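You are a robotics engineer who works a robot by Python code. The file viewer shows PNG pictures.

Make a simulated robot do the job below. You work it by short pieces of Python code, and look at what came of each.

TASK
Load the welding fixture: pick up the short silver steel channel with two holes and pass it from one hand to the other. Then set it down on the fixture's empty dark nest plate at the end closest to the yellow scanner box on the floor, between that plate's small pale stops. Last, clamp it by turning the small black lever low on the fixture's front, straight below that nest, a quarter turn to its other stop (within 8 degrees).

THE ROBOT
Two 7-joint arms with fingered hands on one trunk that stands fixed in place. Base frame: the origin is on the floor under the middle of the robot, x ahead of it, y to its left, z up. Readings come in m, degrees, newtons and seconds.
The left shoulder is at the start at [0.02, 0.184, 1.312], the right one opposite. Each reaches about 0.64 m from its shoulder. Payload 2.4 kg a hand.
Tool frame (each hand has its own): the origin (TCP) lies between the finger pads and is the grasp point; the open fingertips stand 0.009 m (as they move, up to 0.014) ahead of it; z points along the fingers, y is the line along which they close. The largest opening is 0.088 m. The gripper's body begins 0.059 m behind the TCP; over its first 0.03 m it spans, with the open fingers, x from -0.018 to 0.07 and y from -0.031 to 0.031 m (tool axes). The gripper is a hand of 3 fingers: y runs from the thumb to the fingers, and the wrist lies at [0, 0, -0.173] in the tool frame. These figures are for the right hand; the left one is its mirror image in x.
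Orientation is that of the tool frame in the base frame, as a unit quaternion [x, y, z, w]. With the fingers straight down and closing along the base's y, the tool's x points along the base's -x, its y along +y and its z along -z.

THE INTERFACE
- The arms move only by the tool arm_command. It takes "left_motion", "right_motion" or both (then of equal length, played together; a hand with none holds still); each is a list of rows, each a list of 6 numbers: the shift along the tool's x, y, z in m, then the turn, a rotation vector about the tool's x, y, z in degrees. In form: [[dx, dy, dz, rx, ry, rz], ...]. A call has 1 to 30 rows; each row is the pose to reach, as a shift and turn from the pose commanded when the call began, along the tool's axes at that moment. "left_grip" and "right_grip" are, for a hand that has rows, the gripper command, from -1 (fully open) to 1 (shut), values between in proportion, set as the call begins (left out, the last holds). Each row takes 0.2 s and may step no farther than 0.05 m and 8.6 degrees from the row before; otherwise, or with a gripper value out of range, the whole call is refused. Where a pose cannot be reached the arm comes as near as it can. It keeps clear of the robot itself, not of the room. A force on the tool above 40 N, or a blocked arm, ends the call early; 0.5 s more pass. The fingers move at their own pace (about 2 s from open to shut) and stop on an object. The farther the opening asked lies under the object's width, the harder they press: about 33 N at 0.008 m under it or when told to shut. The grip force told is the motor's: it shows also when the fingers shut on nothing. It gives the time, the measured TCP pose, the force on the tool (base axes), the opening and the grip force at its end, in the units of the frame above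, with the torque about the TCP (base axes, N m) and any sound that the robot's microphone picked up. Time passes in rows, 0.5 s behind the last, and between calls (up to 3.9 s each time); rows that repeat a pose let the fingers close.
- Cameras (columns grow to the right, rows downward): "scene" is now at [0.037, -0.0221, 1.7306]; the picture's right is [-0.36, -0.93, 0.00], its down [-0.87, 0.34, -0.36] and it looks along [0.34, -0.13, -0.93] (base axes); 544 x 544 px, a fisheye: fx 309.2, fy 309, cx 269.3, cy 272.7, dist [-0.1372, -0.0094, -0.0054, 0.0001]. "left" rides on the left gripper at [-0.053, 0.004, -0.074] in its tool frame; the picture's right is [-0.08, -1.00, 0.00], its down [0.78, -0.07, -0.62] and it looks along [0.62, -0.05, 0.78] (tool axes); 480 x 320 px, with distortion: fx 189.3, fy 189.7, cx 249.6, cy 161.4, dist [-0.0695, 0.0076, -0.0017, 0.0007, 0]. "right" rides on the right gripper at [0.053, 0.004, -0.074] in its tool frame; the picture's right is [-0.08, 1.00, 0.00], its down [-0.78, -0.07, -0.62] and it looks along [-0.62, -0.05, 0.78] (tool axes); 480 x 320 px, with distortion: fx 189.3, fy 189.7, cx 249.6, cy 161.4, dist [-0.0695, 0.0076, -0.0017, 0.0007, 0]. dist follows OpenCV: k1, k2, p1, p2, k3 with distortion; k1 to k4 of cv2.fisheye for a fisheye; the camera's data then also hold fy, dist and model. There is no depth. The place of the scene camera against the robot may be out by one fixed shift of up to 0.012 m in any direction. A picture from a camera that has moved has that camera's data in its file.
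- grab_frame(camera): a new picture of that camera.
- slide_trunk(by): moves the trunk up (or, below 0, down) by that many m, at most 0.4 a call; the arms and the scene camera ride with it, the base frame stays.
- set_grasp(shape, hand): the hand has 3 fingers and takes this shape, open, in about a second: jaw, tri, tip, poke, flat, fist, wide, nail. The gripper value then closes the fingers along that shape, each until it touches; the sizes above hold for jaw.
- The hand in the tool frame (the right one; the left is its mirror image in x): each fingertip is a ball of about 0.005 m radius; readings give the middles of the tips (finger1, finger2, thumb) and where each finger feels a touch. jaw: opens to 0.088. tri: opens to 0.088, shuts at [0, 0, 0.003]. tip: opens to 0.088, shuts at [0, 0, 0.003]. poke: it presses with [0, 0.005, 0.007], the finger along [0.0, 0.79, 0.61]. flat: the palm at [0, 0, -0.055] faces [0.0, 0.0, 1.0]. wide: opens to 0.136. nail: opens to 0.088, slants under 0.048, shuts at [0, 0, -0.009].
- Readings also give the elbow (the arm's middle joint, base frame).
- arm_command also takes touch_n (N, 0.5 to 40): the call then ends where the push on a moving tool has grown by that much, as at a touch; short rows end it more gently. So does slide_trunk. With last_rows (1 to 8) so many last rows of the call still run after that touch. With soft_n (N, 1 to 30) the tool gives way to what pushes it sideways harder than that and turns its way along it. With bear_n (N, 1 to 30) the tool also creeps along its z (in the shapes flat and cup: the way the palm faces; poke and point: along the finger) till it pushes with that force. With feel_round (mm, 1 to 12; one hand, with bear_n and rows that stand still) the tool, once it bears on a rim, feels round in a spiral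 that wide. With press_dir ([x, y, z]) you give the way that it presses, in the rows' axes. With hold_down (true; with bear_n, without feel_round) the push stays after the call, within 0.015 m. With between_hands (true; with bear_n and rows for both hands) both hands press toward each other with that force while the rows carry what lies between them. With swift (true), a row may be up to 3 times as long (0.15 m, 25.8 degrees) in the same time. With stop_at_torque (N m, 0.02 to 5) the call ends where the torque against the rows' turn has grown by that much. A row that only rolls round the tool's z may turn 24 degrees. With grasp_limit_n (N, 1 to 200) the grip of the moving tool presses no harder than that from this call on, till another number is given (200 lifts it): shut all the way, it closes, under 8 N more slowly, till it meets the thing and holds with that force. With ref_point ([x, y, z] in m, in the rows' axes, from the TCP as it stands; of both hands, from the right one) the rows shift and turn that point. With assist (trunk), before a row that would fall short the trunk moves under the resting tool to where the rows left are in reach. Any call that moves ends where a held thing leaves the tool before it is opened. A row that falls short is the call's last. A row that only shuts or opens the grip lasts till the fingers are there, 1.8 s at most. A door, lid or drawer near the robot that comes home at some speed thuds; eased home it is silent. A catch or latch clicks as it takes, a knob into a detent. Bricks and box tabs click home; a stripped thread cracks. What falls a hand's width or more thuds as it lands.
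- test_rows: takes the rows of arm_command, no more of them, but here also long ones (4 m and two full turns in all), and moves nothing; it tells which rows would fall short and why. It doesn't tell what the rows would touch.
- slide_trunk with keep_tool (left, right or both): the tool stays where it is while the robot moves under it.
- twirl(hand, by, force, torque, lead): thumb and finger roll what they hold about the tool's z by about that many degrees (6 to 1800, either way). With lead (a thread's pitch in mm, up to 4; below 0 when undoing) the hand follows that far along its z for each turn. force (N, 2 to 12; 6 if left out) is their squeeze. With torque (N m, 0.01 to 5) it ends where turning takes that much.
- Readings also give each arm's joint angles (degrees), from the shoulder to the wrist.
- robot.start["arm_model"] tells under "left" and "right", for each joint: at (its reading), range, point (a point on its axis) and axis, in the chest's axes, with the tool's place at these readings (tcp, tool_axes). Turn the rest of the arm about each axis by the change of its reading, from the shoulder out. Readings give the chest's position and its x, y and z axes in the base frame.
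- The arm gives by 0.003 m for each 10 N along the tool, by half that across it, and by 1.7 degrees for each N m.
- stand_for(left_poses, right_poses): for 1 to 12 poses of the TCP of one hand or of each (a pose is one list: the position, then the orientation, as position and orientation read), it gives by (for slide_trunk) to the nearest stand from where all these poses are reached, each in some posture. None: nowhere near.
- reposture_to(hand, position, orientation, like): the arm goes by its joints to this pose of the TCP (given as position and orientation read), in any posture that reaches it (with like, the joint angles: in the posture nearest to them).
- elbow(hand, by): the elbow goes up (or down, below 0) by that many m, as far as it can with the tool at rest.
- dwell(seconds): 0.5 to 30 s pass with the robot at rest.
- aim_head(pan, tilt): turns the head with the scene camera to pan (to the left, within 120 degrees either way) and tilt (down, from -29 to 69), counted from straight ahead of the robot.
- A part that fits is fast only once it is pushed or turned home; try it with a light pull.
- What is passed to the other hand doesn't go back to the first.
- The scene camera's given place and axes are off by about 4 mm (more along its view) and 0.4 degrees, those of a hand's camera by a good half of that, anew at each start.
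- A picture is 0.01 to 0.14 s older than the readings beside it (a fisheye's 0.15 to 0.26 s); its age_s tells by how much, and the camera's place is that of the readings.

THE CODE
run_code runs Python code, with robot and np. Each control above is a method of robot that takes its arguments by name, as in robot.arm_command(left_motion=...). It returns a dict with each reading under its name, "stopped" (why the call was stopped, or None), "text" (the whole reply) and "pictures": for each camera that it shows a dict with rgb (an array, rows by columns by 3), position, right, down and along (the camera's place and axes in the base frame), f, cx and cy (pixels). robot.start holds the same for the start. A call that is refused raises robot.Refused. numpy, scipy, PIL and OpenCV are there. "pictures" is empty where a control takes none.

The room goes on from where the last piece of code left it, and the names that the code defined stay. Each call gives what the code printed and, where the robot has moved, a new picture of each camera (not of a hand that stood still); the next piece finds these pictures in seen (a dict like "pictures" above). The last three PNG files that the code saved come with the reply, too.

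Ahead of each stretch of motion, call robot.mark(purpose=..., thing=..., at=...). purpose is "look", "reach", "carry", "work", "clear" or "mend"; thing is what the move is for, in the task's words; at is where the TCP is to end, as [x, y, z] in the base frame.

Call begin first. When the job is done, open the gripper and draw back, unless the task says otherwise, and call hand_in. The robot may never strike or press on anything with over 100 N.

Request:
begin()

```text
The code runs in /workdir/runs/start0.
clock: 0.0
left_position: [0.3535, 0.3289, 1.2966]
left_orientation: [0.0, 1.0, 0.0, -0.001]
left_contact_force: [0.2, -0.3, 0.8]
left_moment: [0.01, 0.02, 0.01]
left_finger_gap: 0.0879
left_grasp_force: 0.0
left_shape: jaw
left_fingertips: [[-0.0075, 0.0485, 0.0034], [0.0091, 0.049, 0.0029], [0.0001, -0.0498, 0.0033]]
left_joint angles: [147.3, 46.6, 33.5, 75.4, 126.0, 92.0, -79.4]
left_elbow: [0.1324, 0.3484, 1.4467]
right_position: [0.3563, -0.2874, 1.2805]
right_orientation: [0.0, 1.0, -0.001, 0.001]
right_contact_force: [-0.3, 0.1, 0.3]
right_moment: [0.0, -0.01, 0.01]
right_finger_gap: 0.0879
right_grasp_force: 0.1
right_shape: jaw
right_fingertips: [[0.0081, 0.0487, 0.0041], [-0.0087, 0.049, 0.0037], [0.0, -0.0505, 0.0034]]
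right_joint angles: [153.7, 13.7, -8.1, 82.5, -9.0, -69.4, -100.3]
right_elbow: [0.146, -0.2461, 1.5088]
trunk travel left (down, up): [-0.525, 0.305]
chest position: [-0.0003, 0.0013, 1.3105]
chest axes: [[1.0, 0.0004, -0.0002], [-0.0004, 1.0, 0.0], [0.0002, 0.0, 1.0]]
head pan, tilt: [-21.4, 68.8]
at 0 s; pictures: scene, right, left
```

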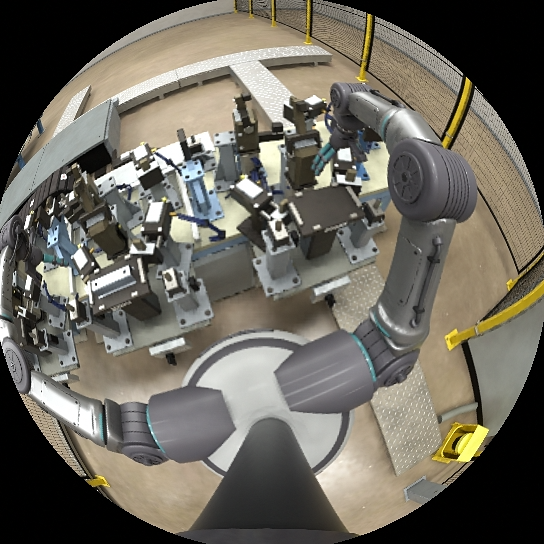

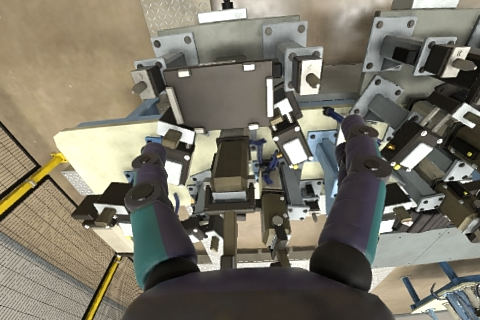

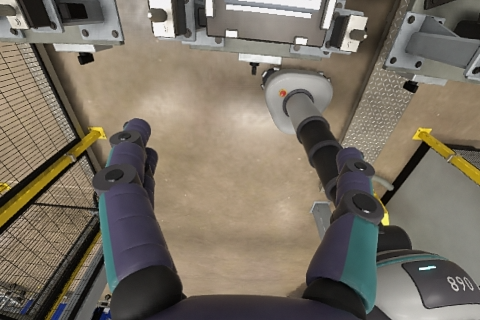

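```python
import cv2, json
from PIL import Image
s=robot.start
print(s.keys())
for k,p in s['pictures'].items():
    print(k,{a:(b if a!='rgb' else b.shape) for a,b in p.items()})
print(s['arm_model'])
def up(rgb,name,box=None,f=3):
    im=Image.fromarray(rgb)
    if box: im=im.crop(box)
    im=im.resize((int(im.width*f),int(im.height*f)),Image.BICUBIC); im.save(name)
up(s['pictures']['scene']['rgb'],'a.png',f=2.5)
up(s['pictures']['right']['rgb'],'b.png',f=3)
up(s['pictures']['left']['rgb'],'c.png',f=3)
```

```text
dict_keys(['stopped', 'text', 'clock', 'left_position', 'left_orientation', 'left_contact_force', 'left_moment', 'left_finger_gap', 'left_grasp_force', 'left_shape', 'left_fingertips', 'left_joint angles', 'left_elbow', 'right_position', 'right_orientation', 'right_contact_force', 'right_moment', 'right_finger_gap', 'right_grasp_force', 'right_shape', 'right_fingertips', 'right_joint angles', 'right_elbow', 'trunk travel left (down, up)', 'chest position', 'chest axes', 'head pan, tilt', 'pictures', 'arm_model'])
scene {'position': array([ 0.037 , -0.0221,  1.7306]), 'right': array([-3.642e-01, -9.313e-01,  1.000e-04]), 'down': array([-0.8681,  0.3394, -0.3622]), 'along': array([ 0.3372, -0.132 , -0.9321]), 'f': 309.2, 'cx': 269.3, 'cy': 272.7, 'fy': 309.0, 'dist': array([-1.372e-01, -9.400e-03, -5.400e-03,  1.000e-04]), 'model': 'fisheye', 'age_s': 0.174, 'rgb': (544, 544, 3)}
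right {'position': array([ 0.3048, -0.2812,  1.355 ]), 'right': array([0.0843, 0.9964, 0.0014]), 'down': array([ 0.7807, -0.0668,  0.6214]), 'along': array([ 0.6193, -0.0513, -0.7835]), 'f': 189.3, 'cx': 249.6, 'cy': 161.4, 'fy': 189.7, 'dist': array([-0.0695,  0.0076, -0.0017,  0.0007,  0.    ]), 'model': 'radial', 'age_s': 0.035, 'rgb': (320, 480, 3)}
left {'position': array([0.4054, 0.3344, 1.3715]), 'right': array([ 8.590e-02, -9.963e-01, -2.000e-04]), 'down': array([-0.78  , -0.0674,  0.6222]), 'along': array([-0.6199, -0.0534, -0.7829]), 'f': 189.3, 'cx': 249.6, 'cy': 161.4, 'fy': 189.7, 'dist': array([-0.0695,  0.0076, -0.0017,  0.0007,  0.    ]), 'model': 'radial', 'age_s': 0.041, 'rgb': (320, 480, 3)}
{'left': {'at': [147.31, 46.61, 33.45, 75.38, 126.03, 92.04, -79.39], 'range': [[-66.0, 170.0], [-23.0, 147.0], [-147.0, 147.0], [2.0, 144.0], [-164.0, 164.0], [-115.0, 115.0], [-172.0, 172.0]], 'point': [[0.0197, 0.1231, 0.0002], [0.0197, 0.1843, 0.0002], [0.0463, 0.2364, 0.0417], [0.1325, 0.3482, 0.1356], [0.2052, 0.3562, 0.1536], [0.3527, 0.3287, 0.1591], [0.3528, 0.3287, 0.1041]], 'axis': [[0.0, -1.0, 0.0], [-0.8417, 0.0, 0.5399], [-0.3709, -0.7267, -0.5783], [0.1367, 0.5732, -0.8079], [-0.9824, 0.183, -0.0364], [0.1831, 0.9831, 0.0004], [-0.0008, -0.0002, 1.0]], 'slides': [False, False, False, False, False, False, False], 'tcp': [0.3529, 0.3287, -0.014], 'tool_axes': [[-1.0, -0.0011, -0.0008], [-0.0011, 1.0, 0.0002], [0.0008, 0.0002, -1.0]]}, 'right': {'at': [153.72, 13.7, -8.15, 82.53, -9.04, -69.41, -100.29], 'range': [[-66.0, 170.0], [-23.0, 147.0], [-147.0, 147.0], [2.0, 144.0], [-164.0, 164.0], [-115.0, 115.0], [-172.0, 172.0]], 'point': [[0.0197, -0.1232, 0.0002], [0.0197, -0.1844, 0.0002], [0.0505, -0.2014, 0.0627], [0.1454, -0.2447, 0.1964], [0.2187, -0.2622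, 0.1958], [0.357, -0.2873, 0.1431], [0.3571, -0.2873, 0.0881]], 'axis': [[0.0, -1.0, 0.0], [0.8968, 0.0, -0.4425], [0.4299, -0.2369, 0.8712], [0.2309, 0.9617, 0.1476], [0.9213, -0.1673, -0.351], [-0.1789, -0.9839, -0.0006], [0.0008, 0.0004, -1.0]], 'slides': [False, False, False, False, False, False, False], 'tcp': [0.3572, -0.2872, -0.03], 'tool_axes': [[-1.0, 0.0003, -0.0008], [0.0003, 1.0, 0.0004], [0.0008, 0.0004, -1.0]]}}
at 0 s; pictures: a.png, b.png, c.png
```

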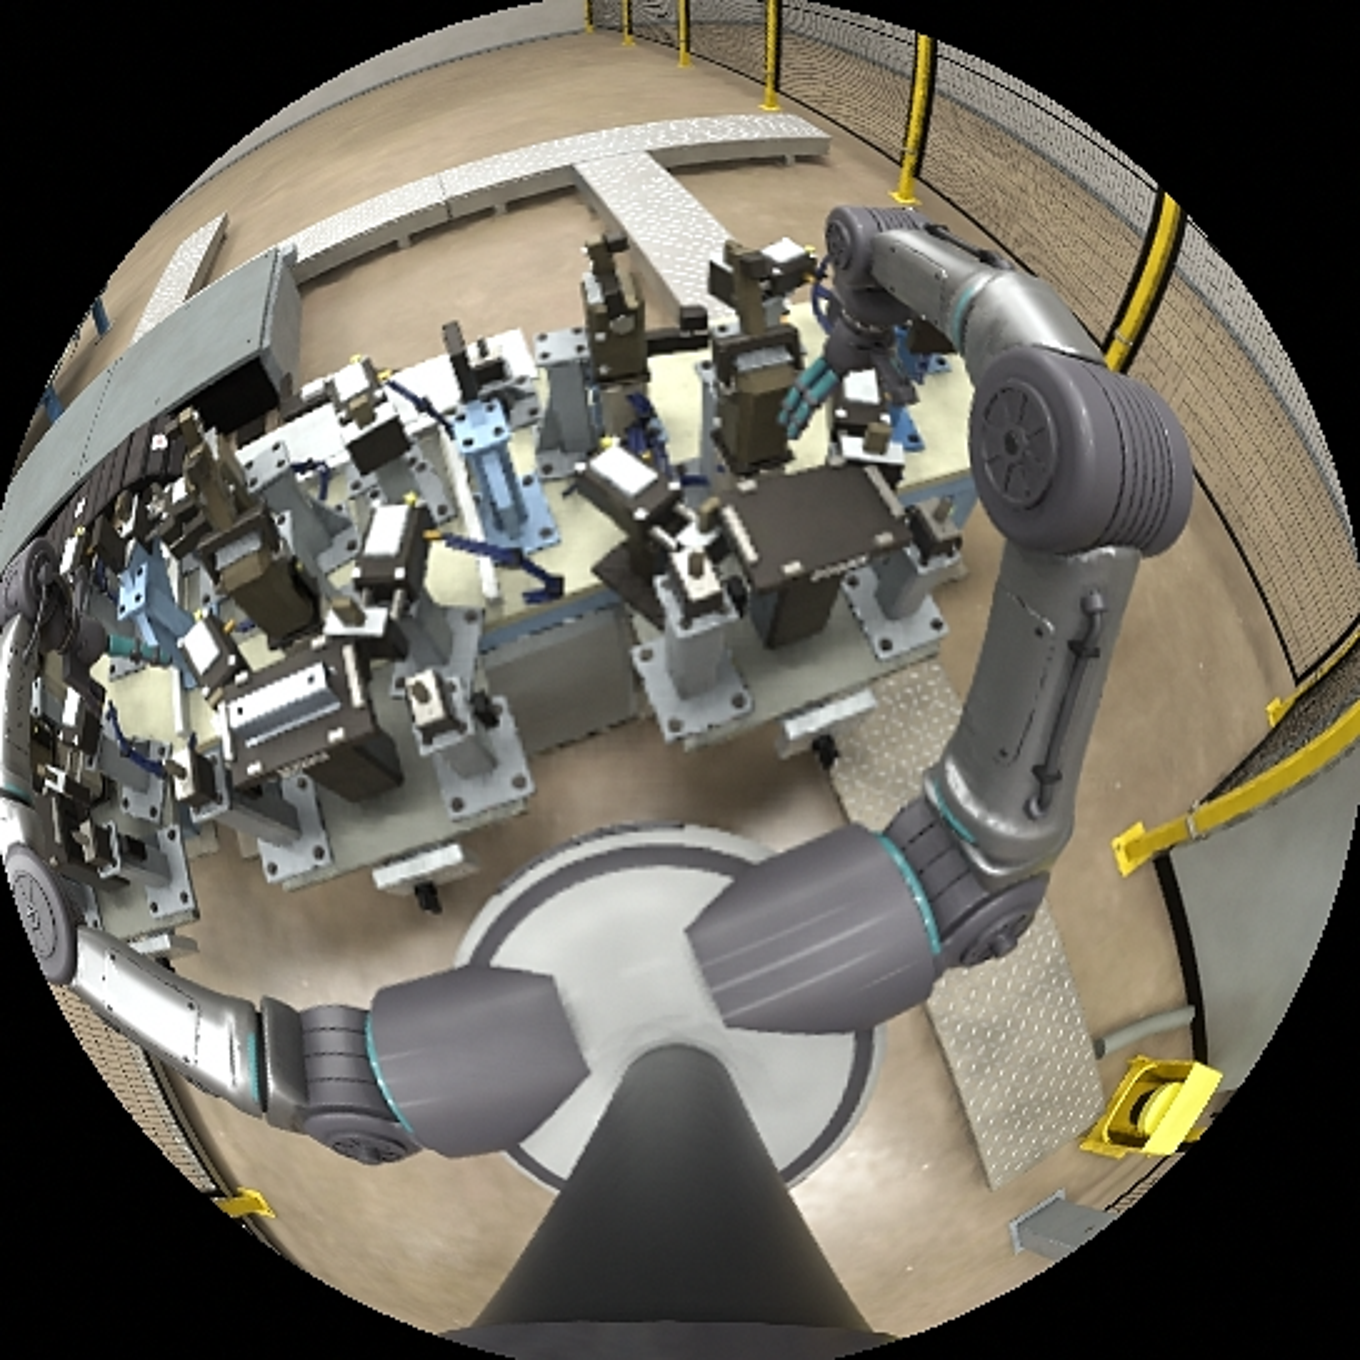

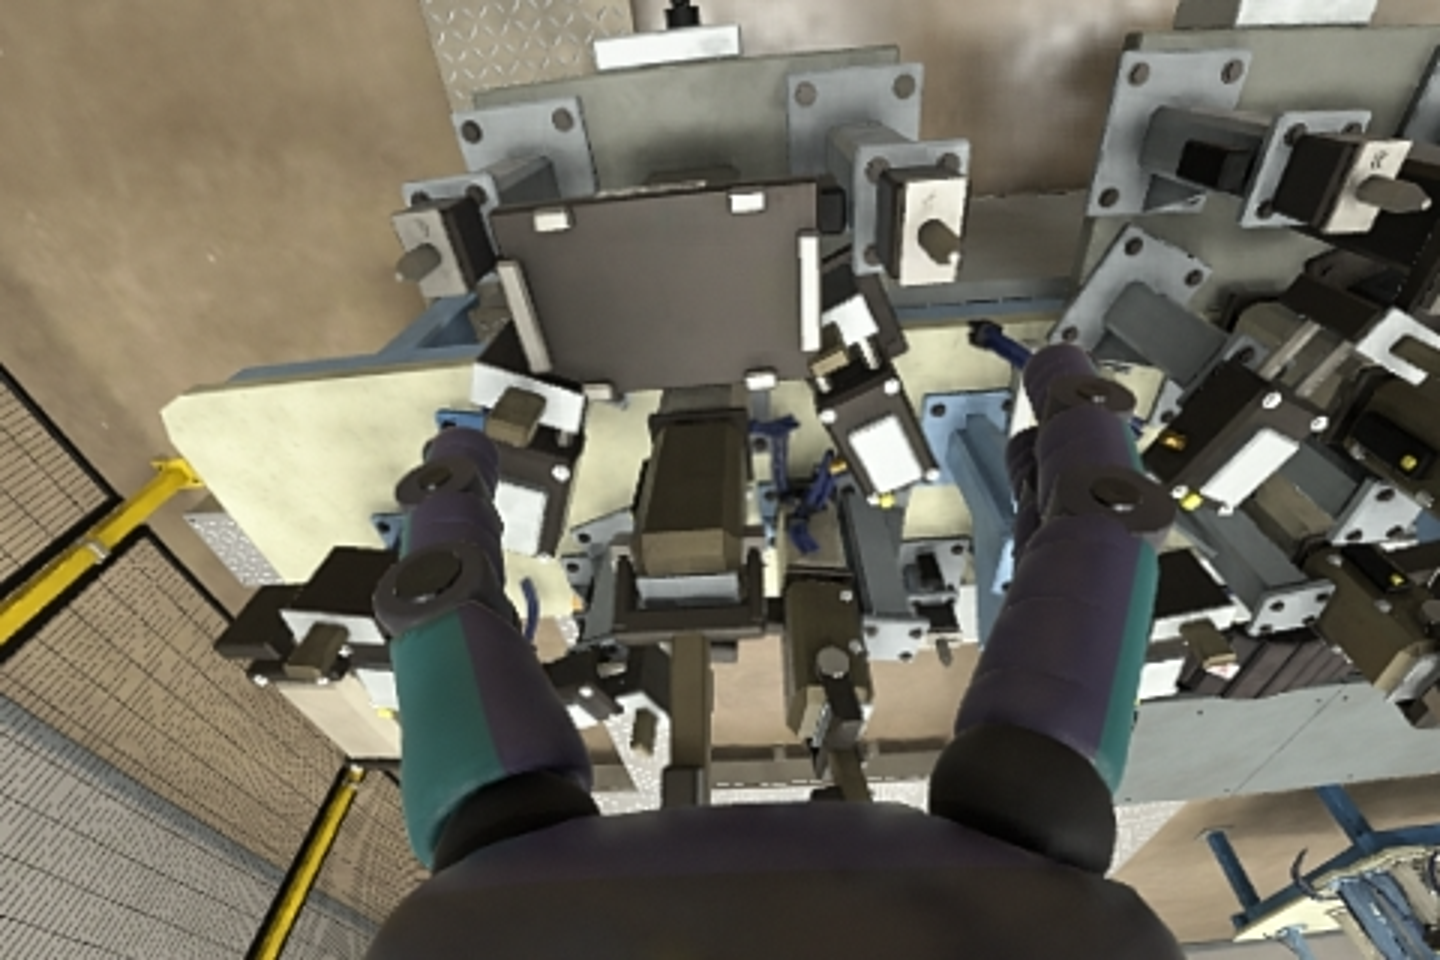

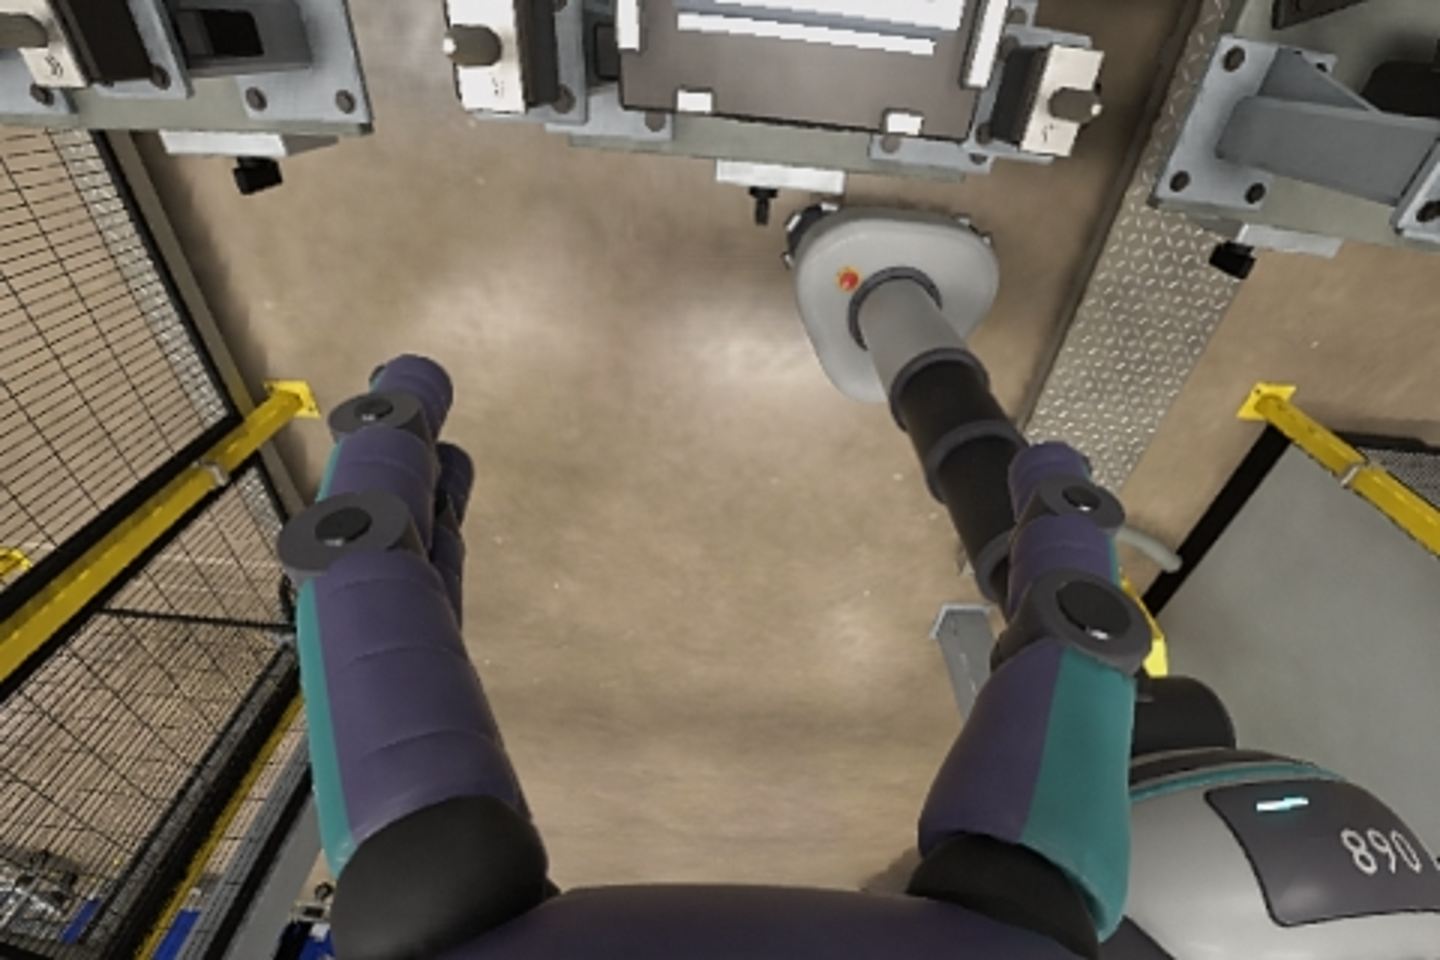

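```python
from scipy.spatial.transform import Rotation as R
from scipy.optimize import least_squares
np.set_printoptions(precision=4,suppress=True)
def Kof(p): return np.array([[p['f'],0,p['cx']],[0,p.get('fy',p['f']),p['cy']],[0,0,1.]])
def Rof(p): return np.array([p['right'],p['down'],p['along']],float).T
def ray(p,u,v):
    pt=np.array([[[u,v]]],float)
    if p['model']=='fisheye':
        x,y=(u-p['cx'])/p['f'],(v-p['cy'])/p['fy']; rd=np.hypot(x,y); k=p['dist']
        th=rd
        for i in range(50):
            f=th*(1+k[0]*th**2+k[1]*th**4+k[2]*th**6+k[3]*th**8)-rd
            df=1+3*k[0]*th**2+5*k[1]*th**4+7*k[2]*th**6+9*k[3]*th**8
            th-=f/df
        d=np.array([np.sin(th)*x/rd,np.sin(th)*y/rd,np.cos(th)])
    else:
        n=cv2.undistortPointsIter(pt,Kof(p),np.array(p['dist']),None,None,(3,100,1e-9))[0,0]
        d=np.array([n[0],n[1],1.])
    d=Rof(p)@d
    return d/np.linalg.norm(d)
def proj(p,X):
    X=np.atleast_2d(X); c=(X-p['position'])@Rof(p); k=p['dist']
    if p['model']=='fisheye':
        r=np.hypot(c[:,0],c[:,1])+1e-12; th=np.arctan2(r,c[:,2])
        rd=th*(1+k[0]*th**2+k[1]*th**4+k[2]*th**6+k[3]*th**8)
        x,y=rd*c[:,0]/r,rd*c[:,1]/r
    else:
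        a,b=c[:,0]/c[:,2],c[:,1]/c[:,2]; r2=a*a+b*b
        g=1+k[0]*r2+k[1]*r2**2+k[4]*r2**3
        x=a*g+2*k[2]*a*b+k[3]*(r2+2*a*a); y=b*g+k[2]*(r2+2*b*b)+2*k[3]*a*b
        bad=(c[:,2]<=0.01)|(r2>6); x[bad]=-99; y[bad]=-99
    return np.stack([p['f']*x+p['cx'],p['fy']*y+p['cy']],1)
def onz(p,u,v,z):
    d=ray(p,u,v); return p['position']+d*(z-p['position'][2])/d[2]
def tri(obs):
    A=np.zeros((3,3));b=np.zeros(3)
    for p,u,v in obs:
        d=ray(p,u,v);M=np.eye(3)-np.outer(d,d);A+=M;b+=M@p['position']
    X=np.linalg.solve(A,b)
    return X,[np.round(proj(p,X)[0]-[u,v],1) for p,u,v in obs]
def crop(p,box,f,name,step=10):
    x0,y0,x1,y1=box
    M=np.array([[f,0,-x0*f],[0,f,-y0*f]],float)   # pixel centre (u,v)->((u-x0)f,(v-y0)f)
    im=cv2.warpAffine(p['rgb'],M,(int((x1-x0)*f),int((y1-y0)*f)),flags=cv2.INTER_CUBIC)
    im=np.ascontiguousarray(im)
    for u in range(int(np.ceil(x0/step))*step,x1,step):
        cv2.line(im,(int((u-x0)*f),0),(int((u-x0)*f),8),(255,0,0),1); cv2.putText(im,str(u),(int((u-x0)*f)+2,18),0,0.4,(255,0,0),1)
    for v in range(int(np.ceil(y0/step))*step,y1,step):
        cv2.line(im,(0,int((v-y0)*f)),(8,int((v-y0)*f)),(255,0,0),1); cv2.putText(im,str(v),(10,int((v-y0)*f)+4),0,0.4,(255,0,0),1)
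    if name: Image.fromarray(im).save(name)
    return im
P0=s['pictures']
crop(P0['scene'],(60,230,220,380),8,'a.png')
crop(P0['scene'],(240,160,400,320),8,'b.png')
crop(P0['left'],(130,0,390,100),6,'c.png')
```

```text
at 0 s; pictures: a.png, b.png, c.png
```

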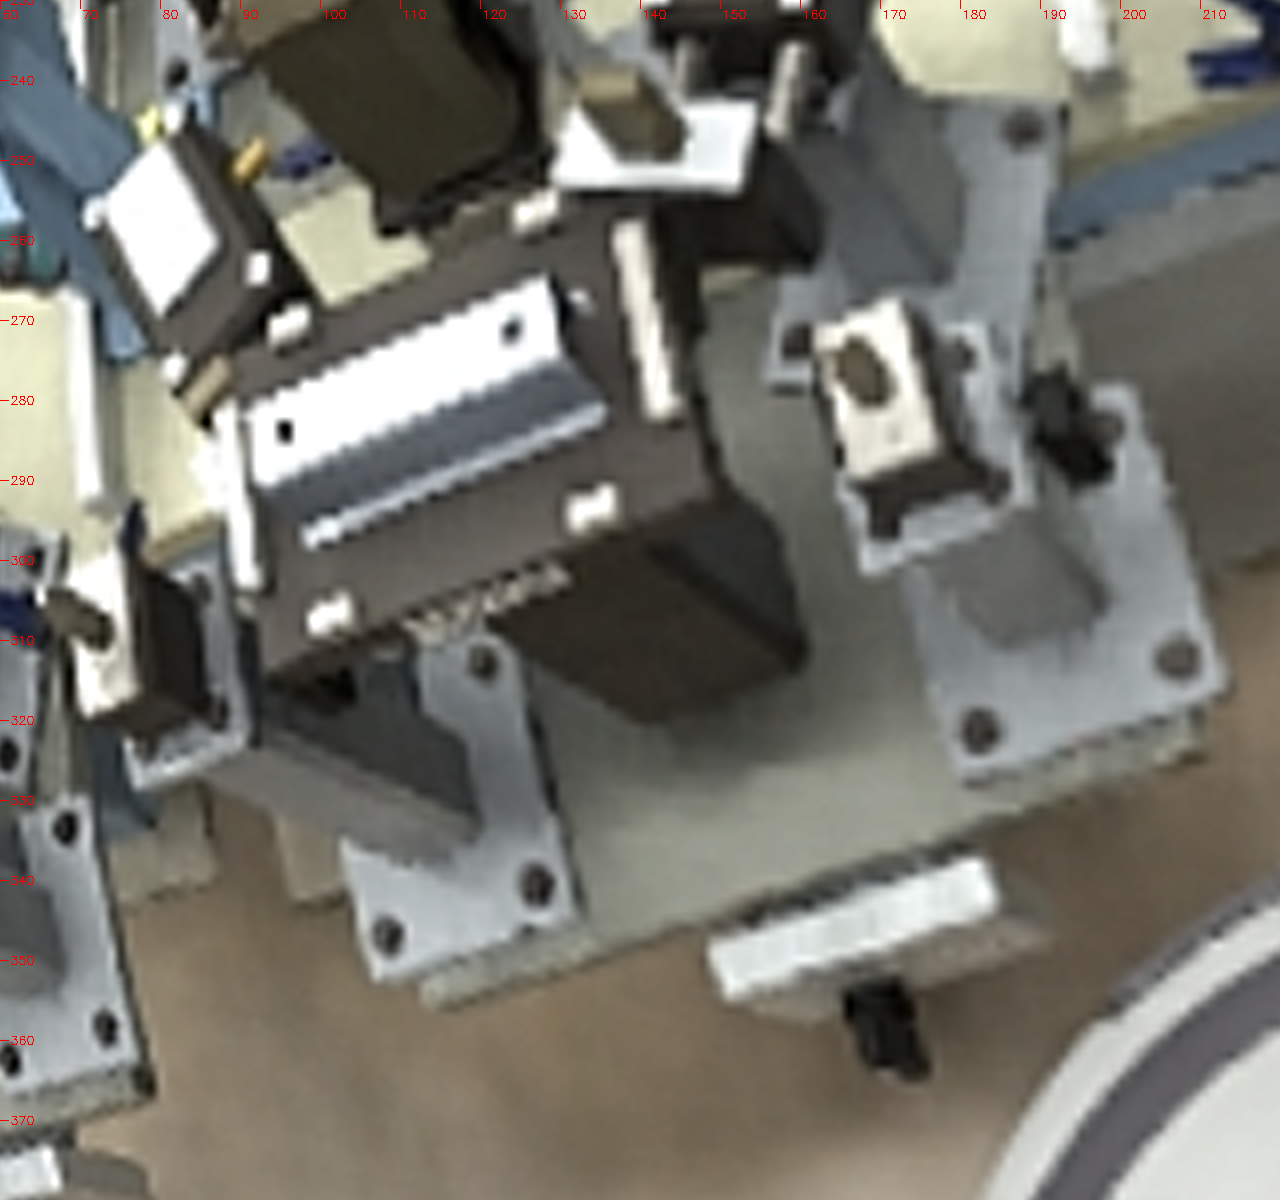

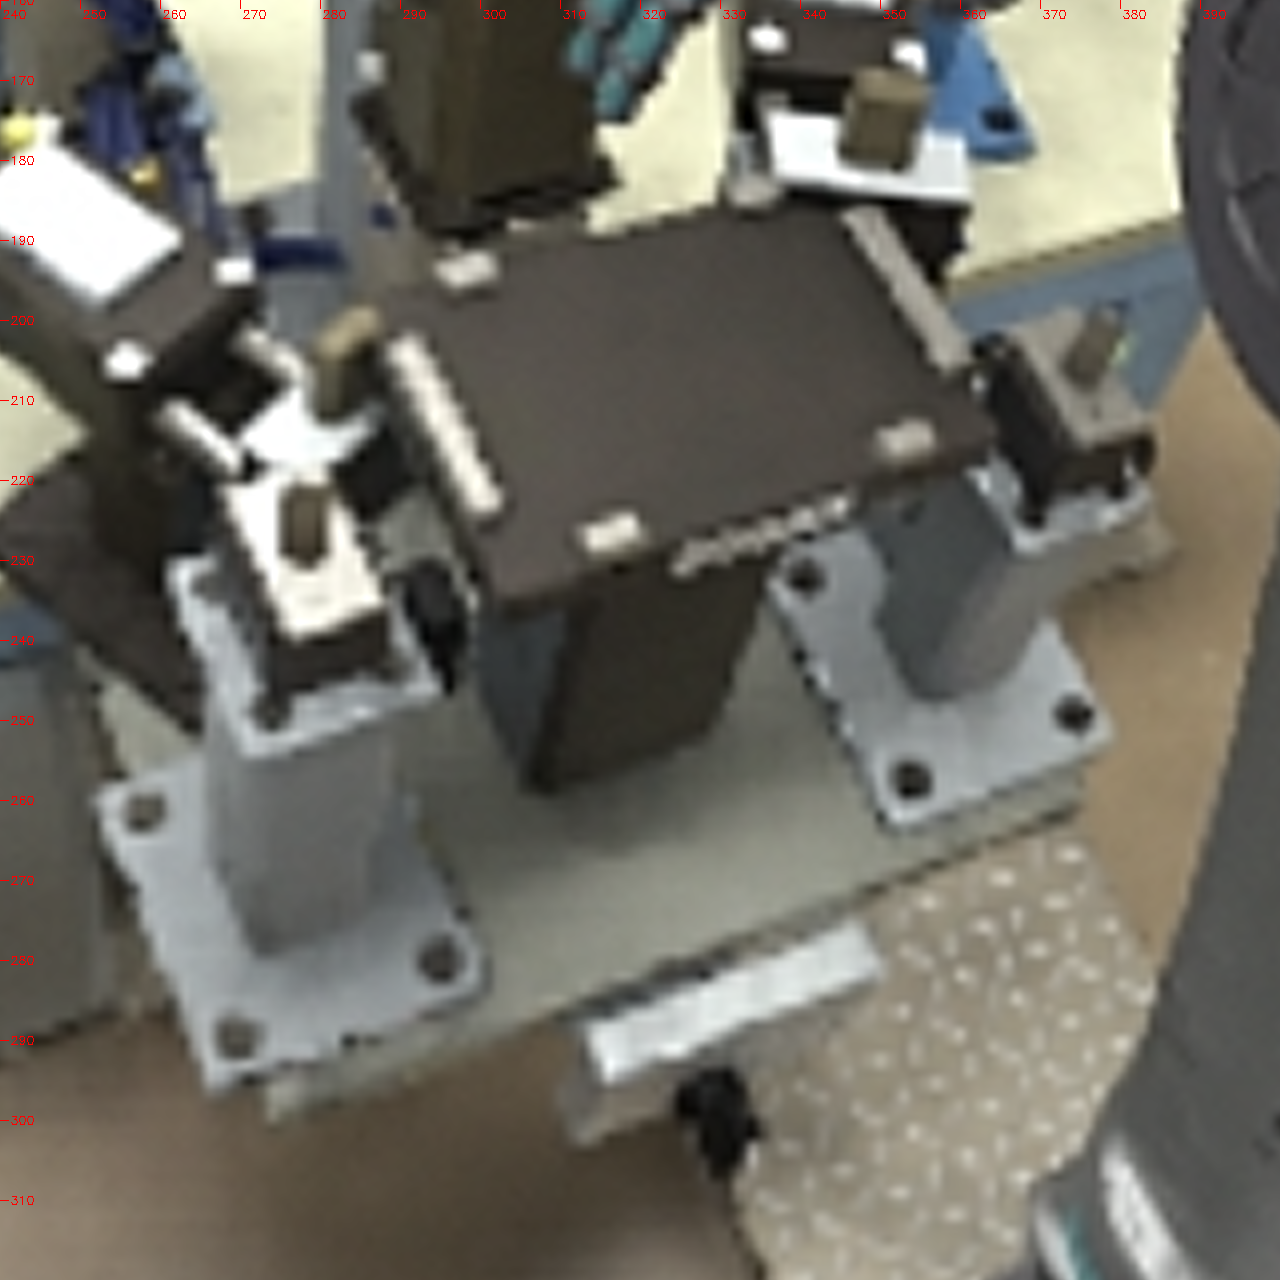

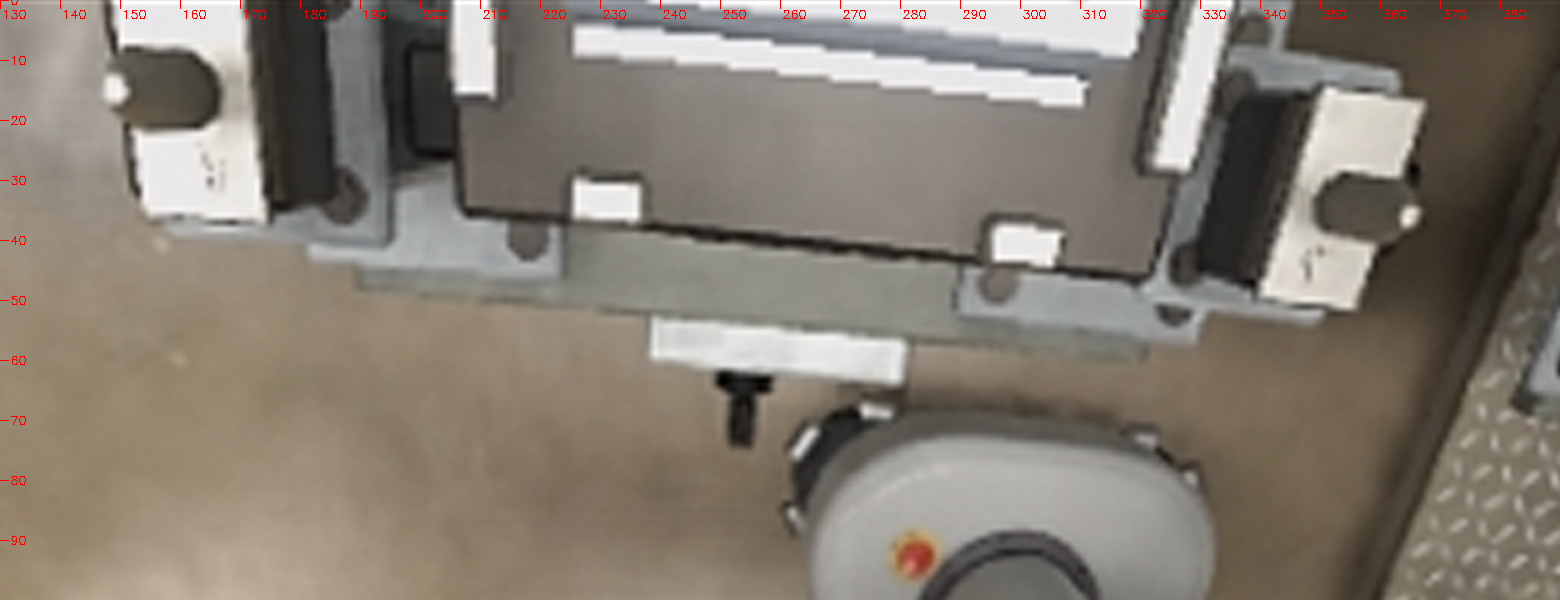

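```python
crop(P0['right'],(120,0,340,150),6,'a.png')
crop(P0['left'],(0,0,160,100),8,'b.png')
crop(P0['scene'],(0,200,110,420),6,'c.png')
S,L,Rr=P0['scene'],P0['left'],P0['right']
print('Lnest stop front left',tri([(S,101.2,306.8),(L,231.2,33.3)]))
print('Lnest stop front right',tri([(S,134,293.2),(L,301,40.8)]))
print('flange front left',tri([(S,98.3,298),(L,225.5,8.5)]))
print('flange front right',tri([(S,135.6,281.5),(L,310.5,17.3)]))
print('valve block L',tri([(S,151,355),(L,238.5,59.5)]),tri([(S,185,344),(L,280.5,64)]))
print('pin L',tri([(S,66,305),(L,149,15)]),tri([(S,165.5,273.5),(L,365,36)]))
print('R stop front left',tri([(S,316.2,226.5),(Rr,248.7,67)]))
print('R stop front right',tri([(S,353.2,214.8),(Rr,183.7,73)]))
print('R stop back left',tri([(S,298.3,193.5),(Rr,253.5,127)]))
print('R stop back right',tri([(S,334,183.5),(Rr,198.7,130.3)]))
```

```text
Lnest stop front left (array([0.3794, 0.3626, 0.9983]), [array([-0.1,  0.2]), array([ 0.3, -0.3])])
Lnest stop front right (array([0.38  , 0.2425, 0.9968]), [array([-0.2,  0.6]), array([ 0.9, -0.8])])
flange front left (array([0.4136, 0.3734, 0.9894]), [array([-0.2,  0.4]), array([ 0.6, -0.6])])
flange front right (array([0.4154, 0.2327, 0.9889]), [array([-0.2,  0.7]), array([ 1.1, -1. ])])
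valve block L (array([0.279 , 0.3612, 0.6526]), [array([-0.1,  0.2]), array([ 0.3, -0.2])]) (array([0.2781, 0.2139, 0.6523]), [array([-0.2,  0.5]), array([ 0.5, -0.4])])
pin L (array([0.3987, 0.4682, 1.0634]), [array([-0.2,  0.2]), array([ 0.7, -0.4])]) (array([0.3999, 0.1351, 0.9987]), [array([-0.1,  0.5]), array([ 0.7, -0.6])])
R stop front left (array([ 0.3732, -0.2884,  1.0185]), [array([-0.2, -0.1]), array([-0.2, -0.3])])
R stop front right (array([ 0.3677, -0.3969,  1.0317]), [array([-1.4, -0.2]), array([-2.5, -1.2])])
R stop back left (array([ 0.4857, -0.2875,  1.0219]), [array([0.5, 0.7]), array([0.4, 1.2])])
R stop back right (array([ 0.4572, -0.3807,  1.0689]), [array([0.4, 0.4]), array([0.5, 0.7])])
at 0 s; pictures: a.png, b.png, c.png
```

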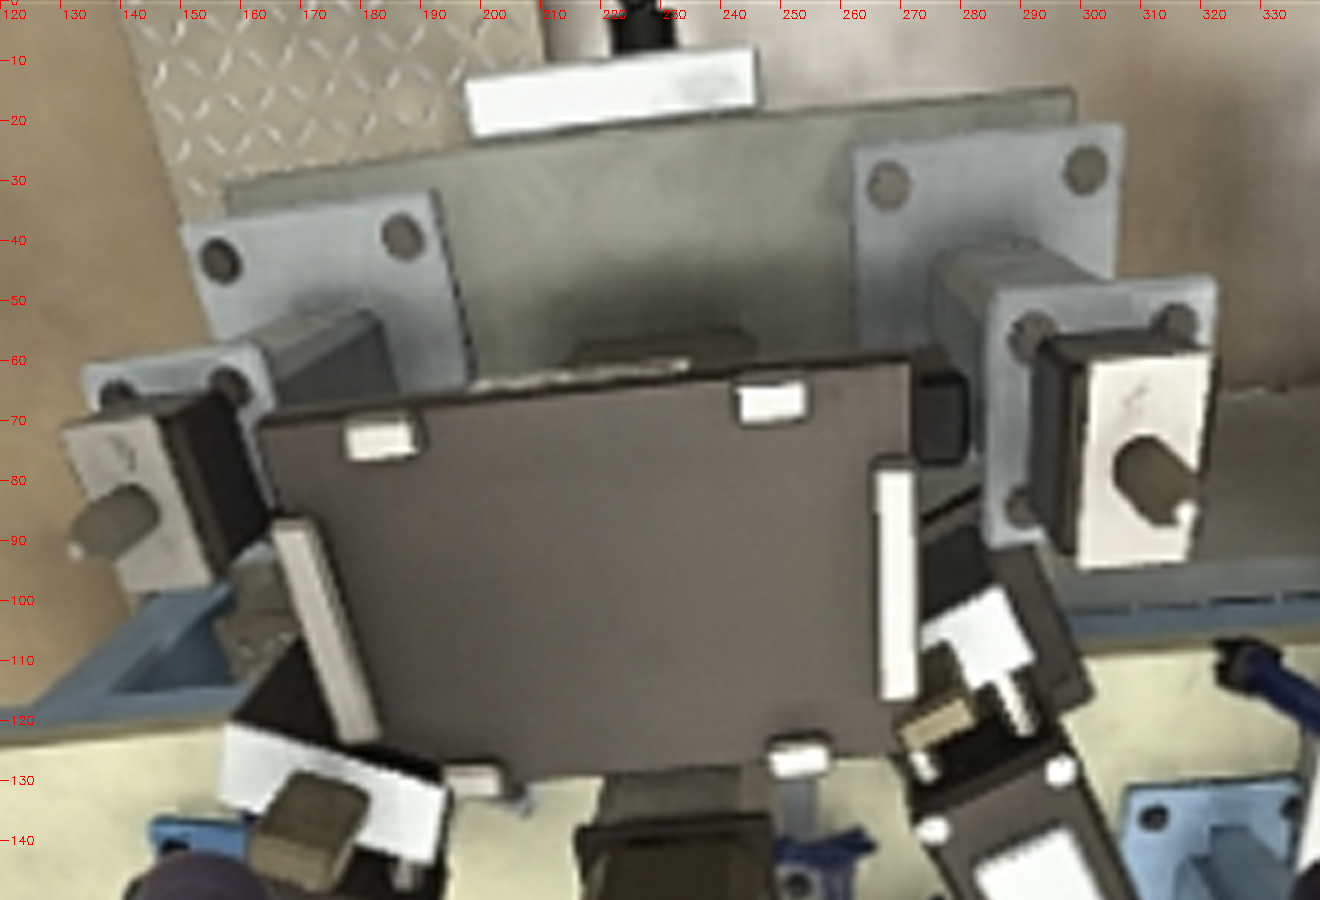

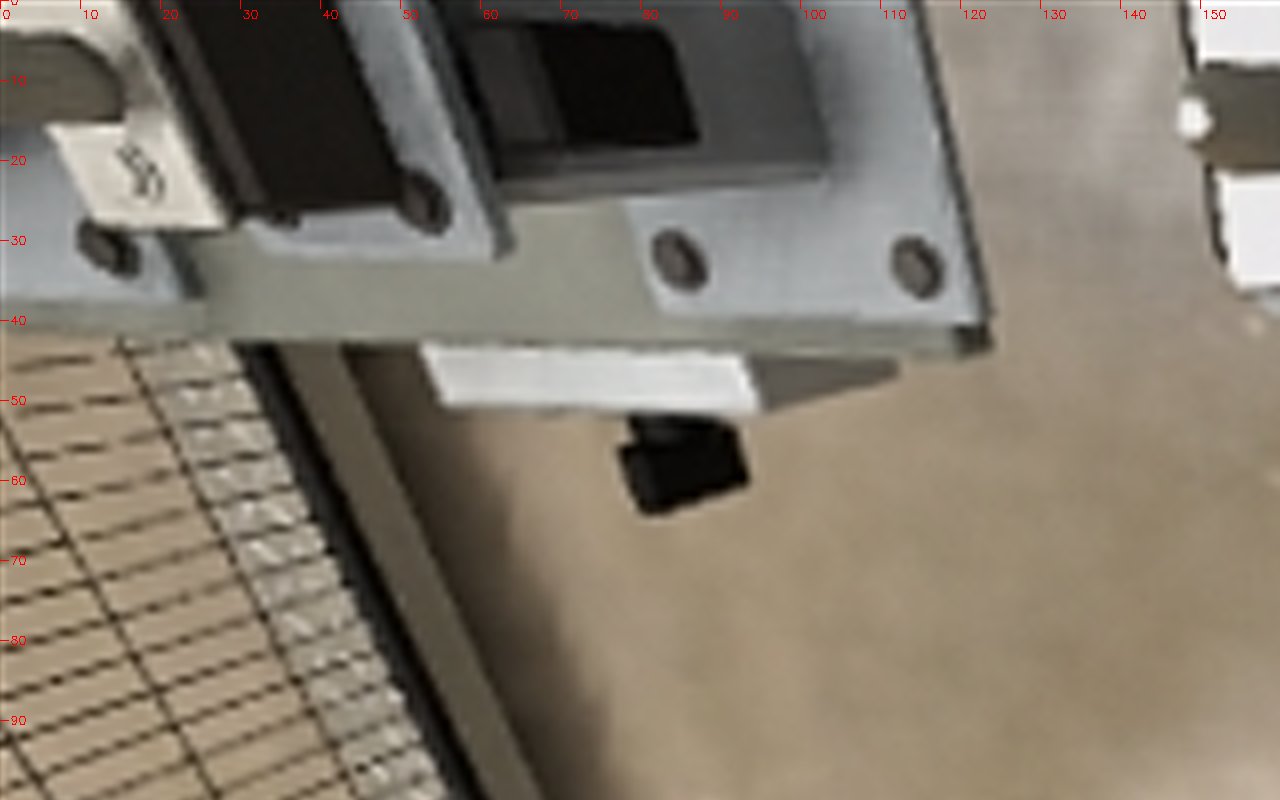

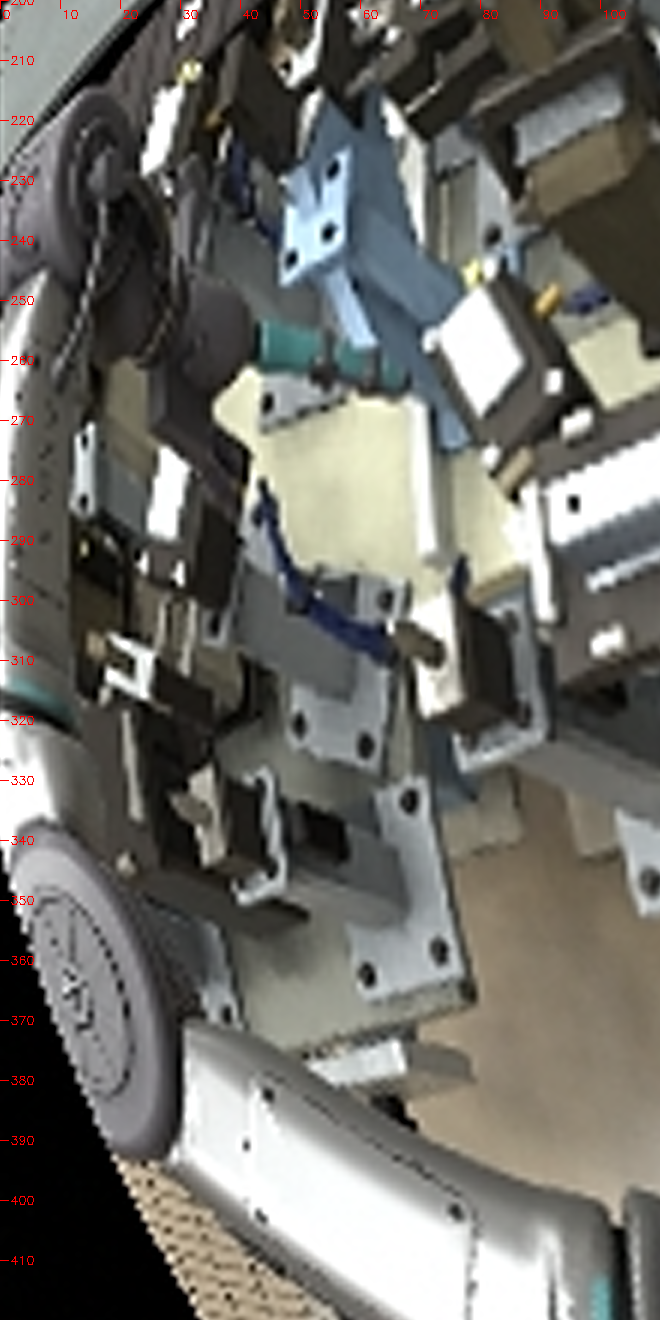

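```python
def ortho(p,z,xr,yr,res=0.0005,name=None,grid=0.02):
    xs=np.arange(xr[1],xr[0],-res); ys=np.arange(yr[1],yr[0],-res)
    X,Y=np.meshgrid(xs,ys,indexing='ij')
    uv=proj(p,np.stack([X.ravel(),Y.ravel(),np.full(X.size,z)],1)).astype(np.float32)
    im=cv2.remap(p['rgb'],uv[:,0].reshape(X.shape),uv[:,1].reshape(X.shape),cv2.INTER_CUBIC)
    for x in np.arange(np.ceil(xr[0]/grid)*grid,xr[1],grid):
        r=int(round((xr[1]-x)/res)); cv2.line(im,(0,r),(10,r),(255,0,0),1); cv2.putText(im,'%.2f'%x,(12,r+4),0,0.4,(255,0,0),1)
    for y in np.arange(np.ceil(yr[0]/grid)*grid,yr[1],grid):
        c=int(round((yr[1]-y)/res)); cv2.line(im,(c,0),(c,10),(255,0,0),1); cv2.putText(im,'%.2f'%y,(c-14,22),0,0.35,(255,0,0),1)
    if name: Image.fromarray(im).save(name)
    return im
a=ortho(S,0.997,(0.33,0.56),(0.13,0.48),0.0004); b=ortho(L,0.997,(0.33,0.56),(0.13,0.48),0.0004)
Image.fromarray(np.vstack([a,b])).save('a.png')
a=ortho(S,0.997,(0.33,0.56),(-0.52,-0.17),0.0004); b=ortho(Rr,0.997,(0.33,0.56),(-0.52,-0.17),0.0004)
Image.fromarray(np.vstack([a,b])).save('b.png')
for z in (0.99,0.997,1.005,1.02):
    print(z,[onz(Rr,u,v,z) for u,v in [(248.7,67),(183.3,73.3),(253.2,126.7),(198.7,130.2)]])
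print('valve R',tri([(S,315.5,295.5),(Rr,245.5,8)]),tri([(S,350,281.5),(Rr,197.5,13.5)]))
print([onz(Rr,u,v,0.6525) for u,v in [(245.5,8),(197.5,13.5),(246.3,17.5),(199,22.8)]])
print([onz(S,u,v,0.6525) for u,v in [(315.5,295.5),(350,281.5)]])
print('valve R by left',tri([(S,315.5,295.5),(L,1240/3,243/3)]))
crop(L,(370,50,470,110),12,'c.png')
```

```text
0.99 [array([ 0.3795, -0.2887,  0.99  ]), array([ 0.3788, -0.4087,  0.99  ]), array([ 0.4992, -0.2894,  0.99  ]), array([ 0.4972, -0.4088,  0.99  ])]
0.997 [array([ 0.3781, -0.2886,  0.997 ]), array([ 0.3773, -0.4063,  0.997 ]), array([ 0.4955, -0.2892,  0.997 ]), array([ 0.4935, -0.4064,  0.997 ])]
1.005 [array([ 0.3764, -0.2884,  1.005 ]), array([ 0.3757, -0.4035,  1.005 ]), array([ 0.4912, -0.289 ,  1.005 ]), array([ 0.4893, -0.4036,  1.005 ])]
1.02 [array([ 0.3734, -0.2881,  1.02  ]), array([ 0.3727, -0.3982,  1.02  ]), array([ 0.4832, -0.2887,  1.02  ]), array([ 0.4814, -0.3983,  1.02  ])]
valve R (array([ 0.2804, -0.2936,  0.6676]), [array([-1. , -0.3]), array([-1.1, -1. ])]) (array([ 0.2796, -0.4369,  0.6708]), [array([-1.4, -0.2]), array([-1.8, -1.1])])
[array([ 0.2827, -0.2909,  0.6525]), array([ 0.2821, -0.4361,  0.6525]), array([ 0.3066, -0.2907,  0.6525]), array([ 0.3062, -0.4369,  0.6525])]
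[array([ 0.2811, -0.3004,  0.6525]), array([ 0.281 , -0.4491,  0.6525])]
valve R by left (array([ 0.2788, -0.2983,  0.6577]), [array([-0.1,  0.4]), array([ 0.4, -0.2])])
at 0 s; pictures: a.png, b.png, c.png
```

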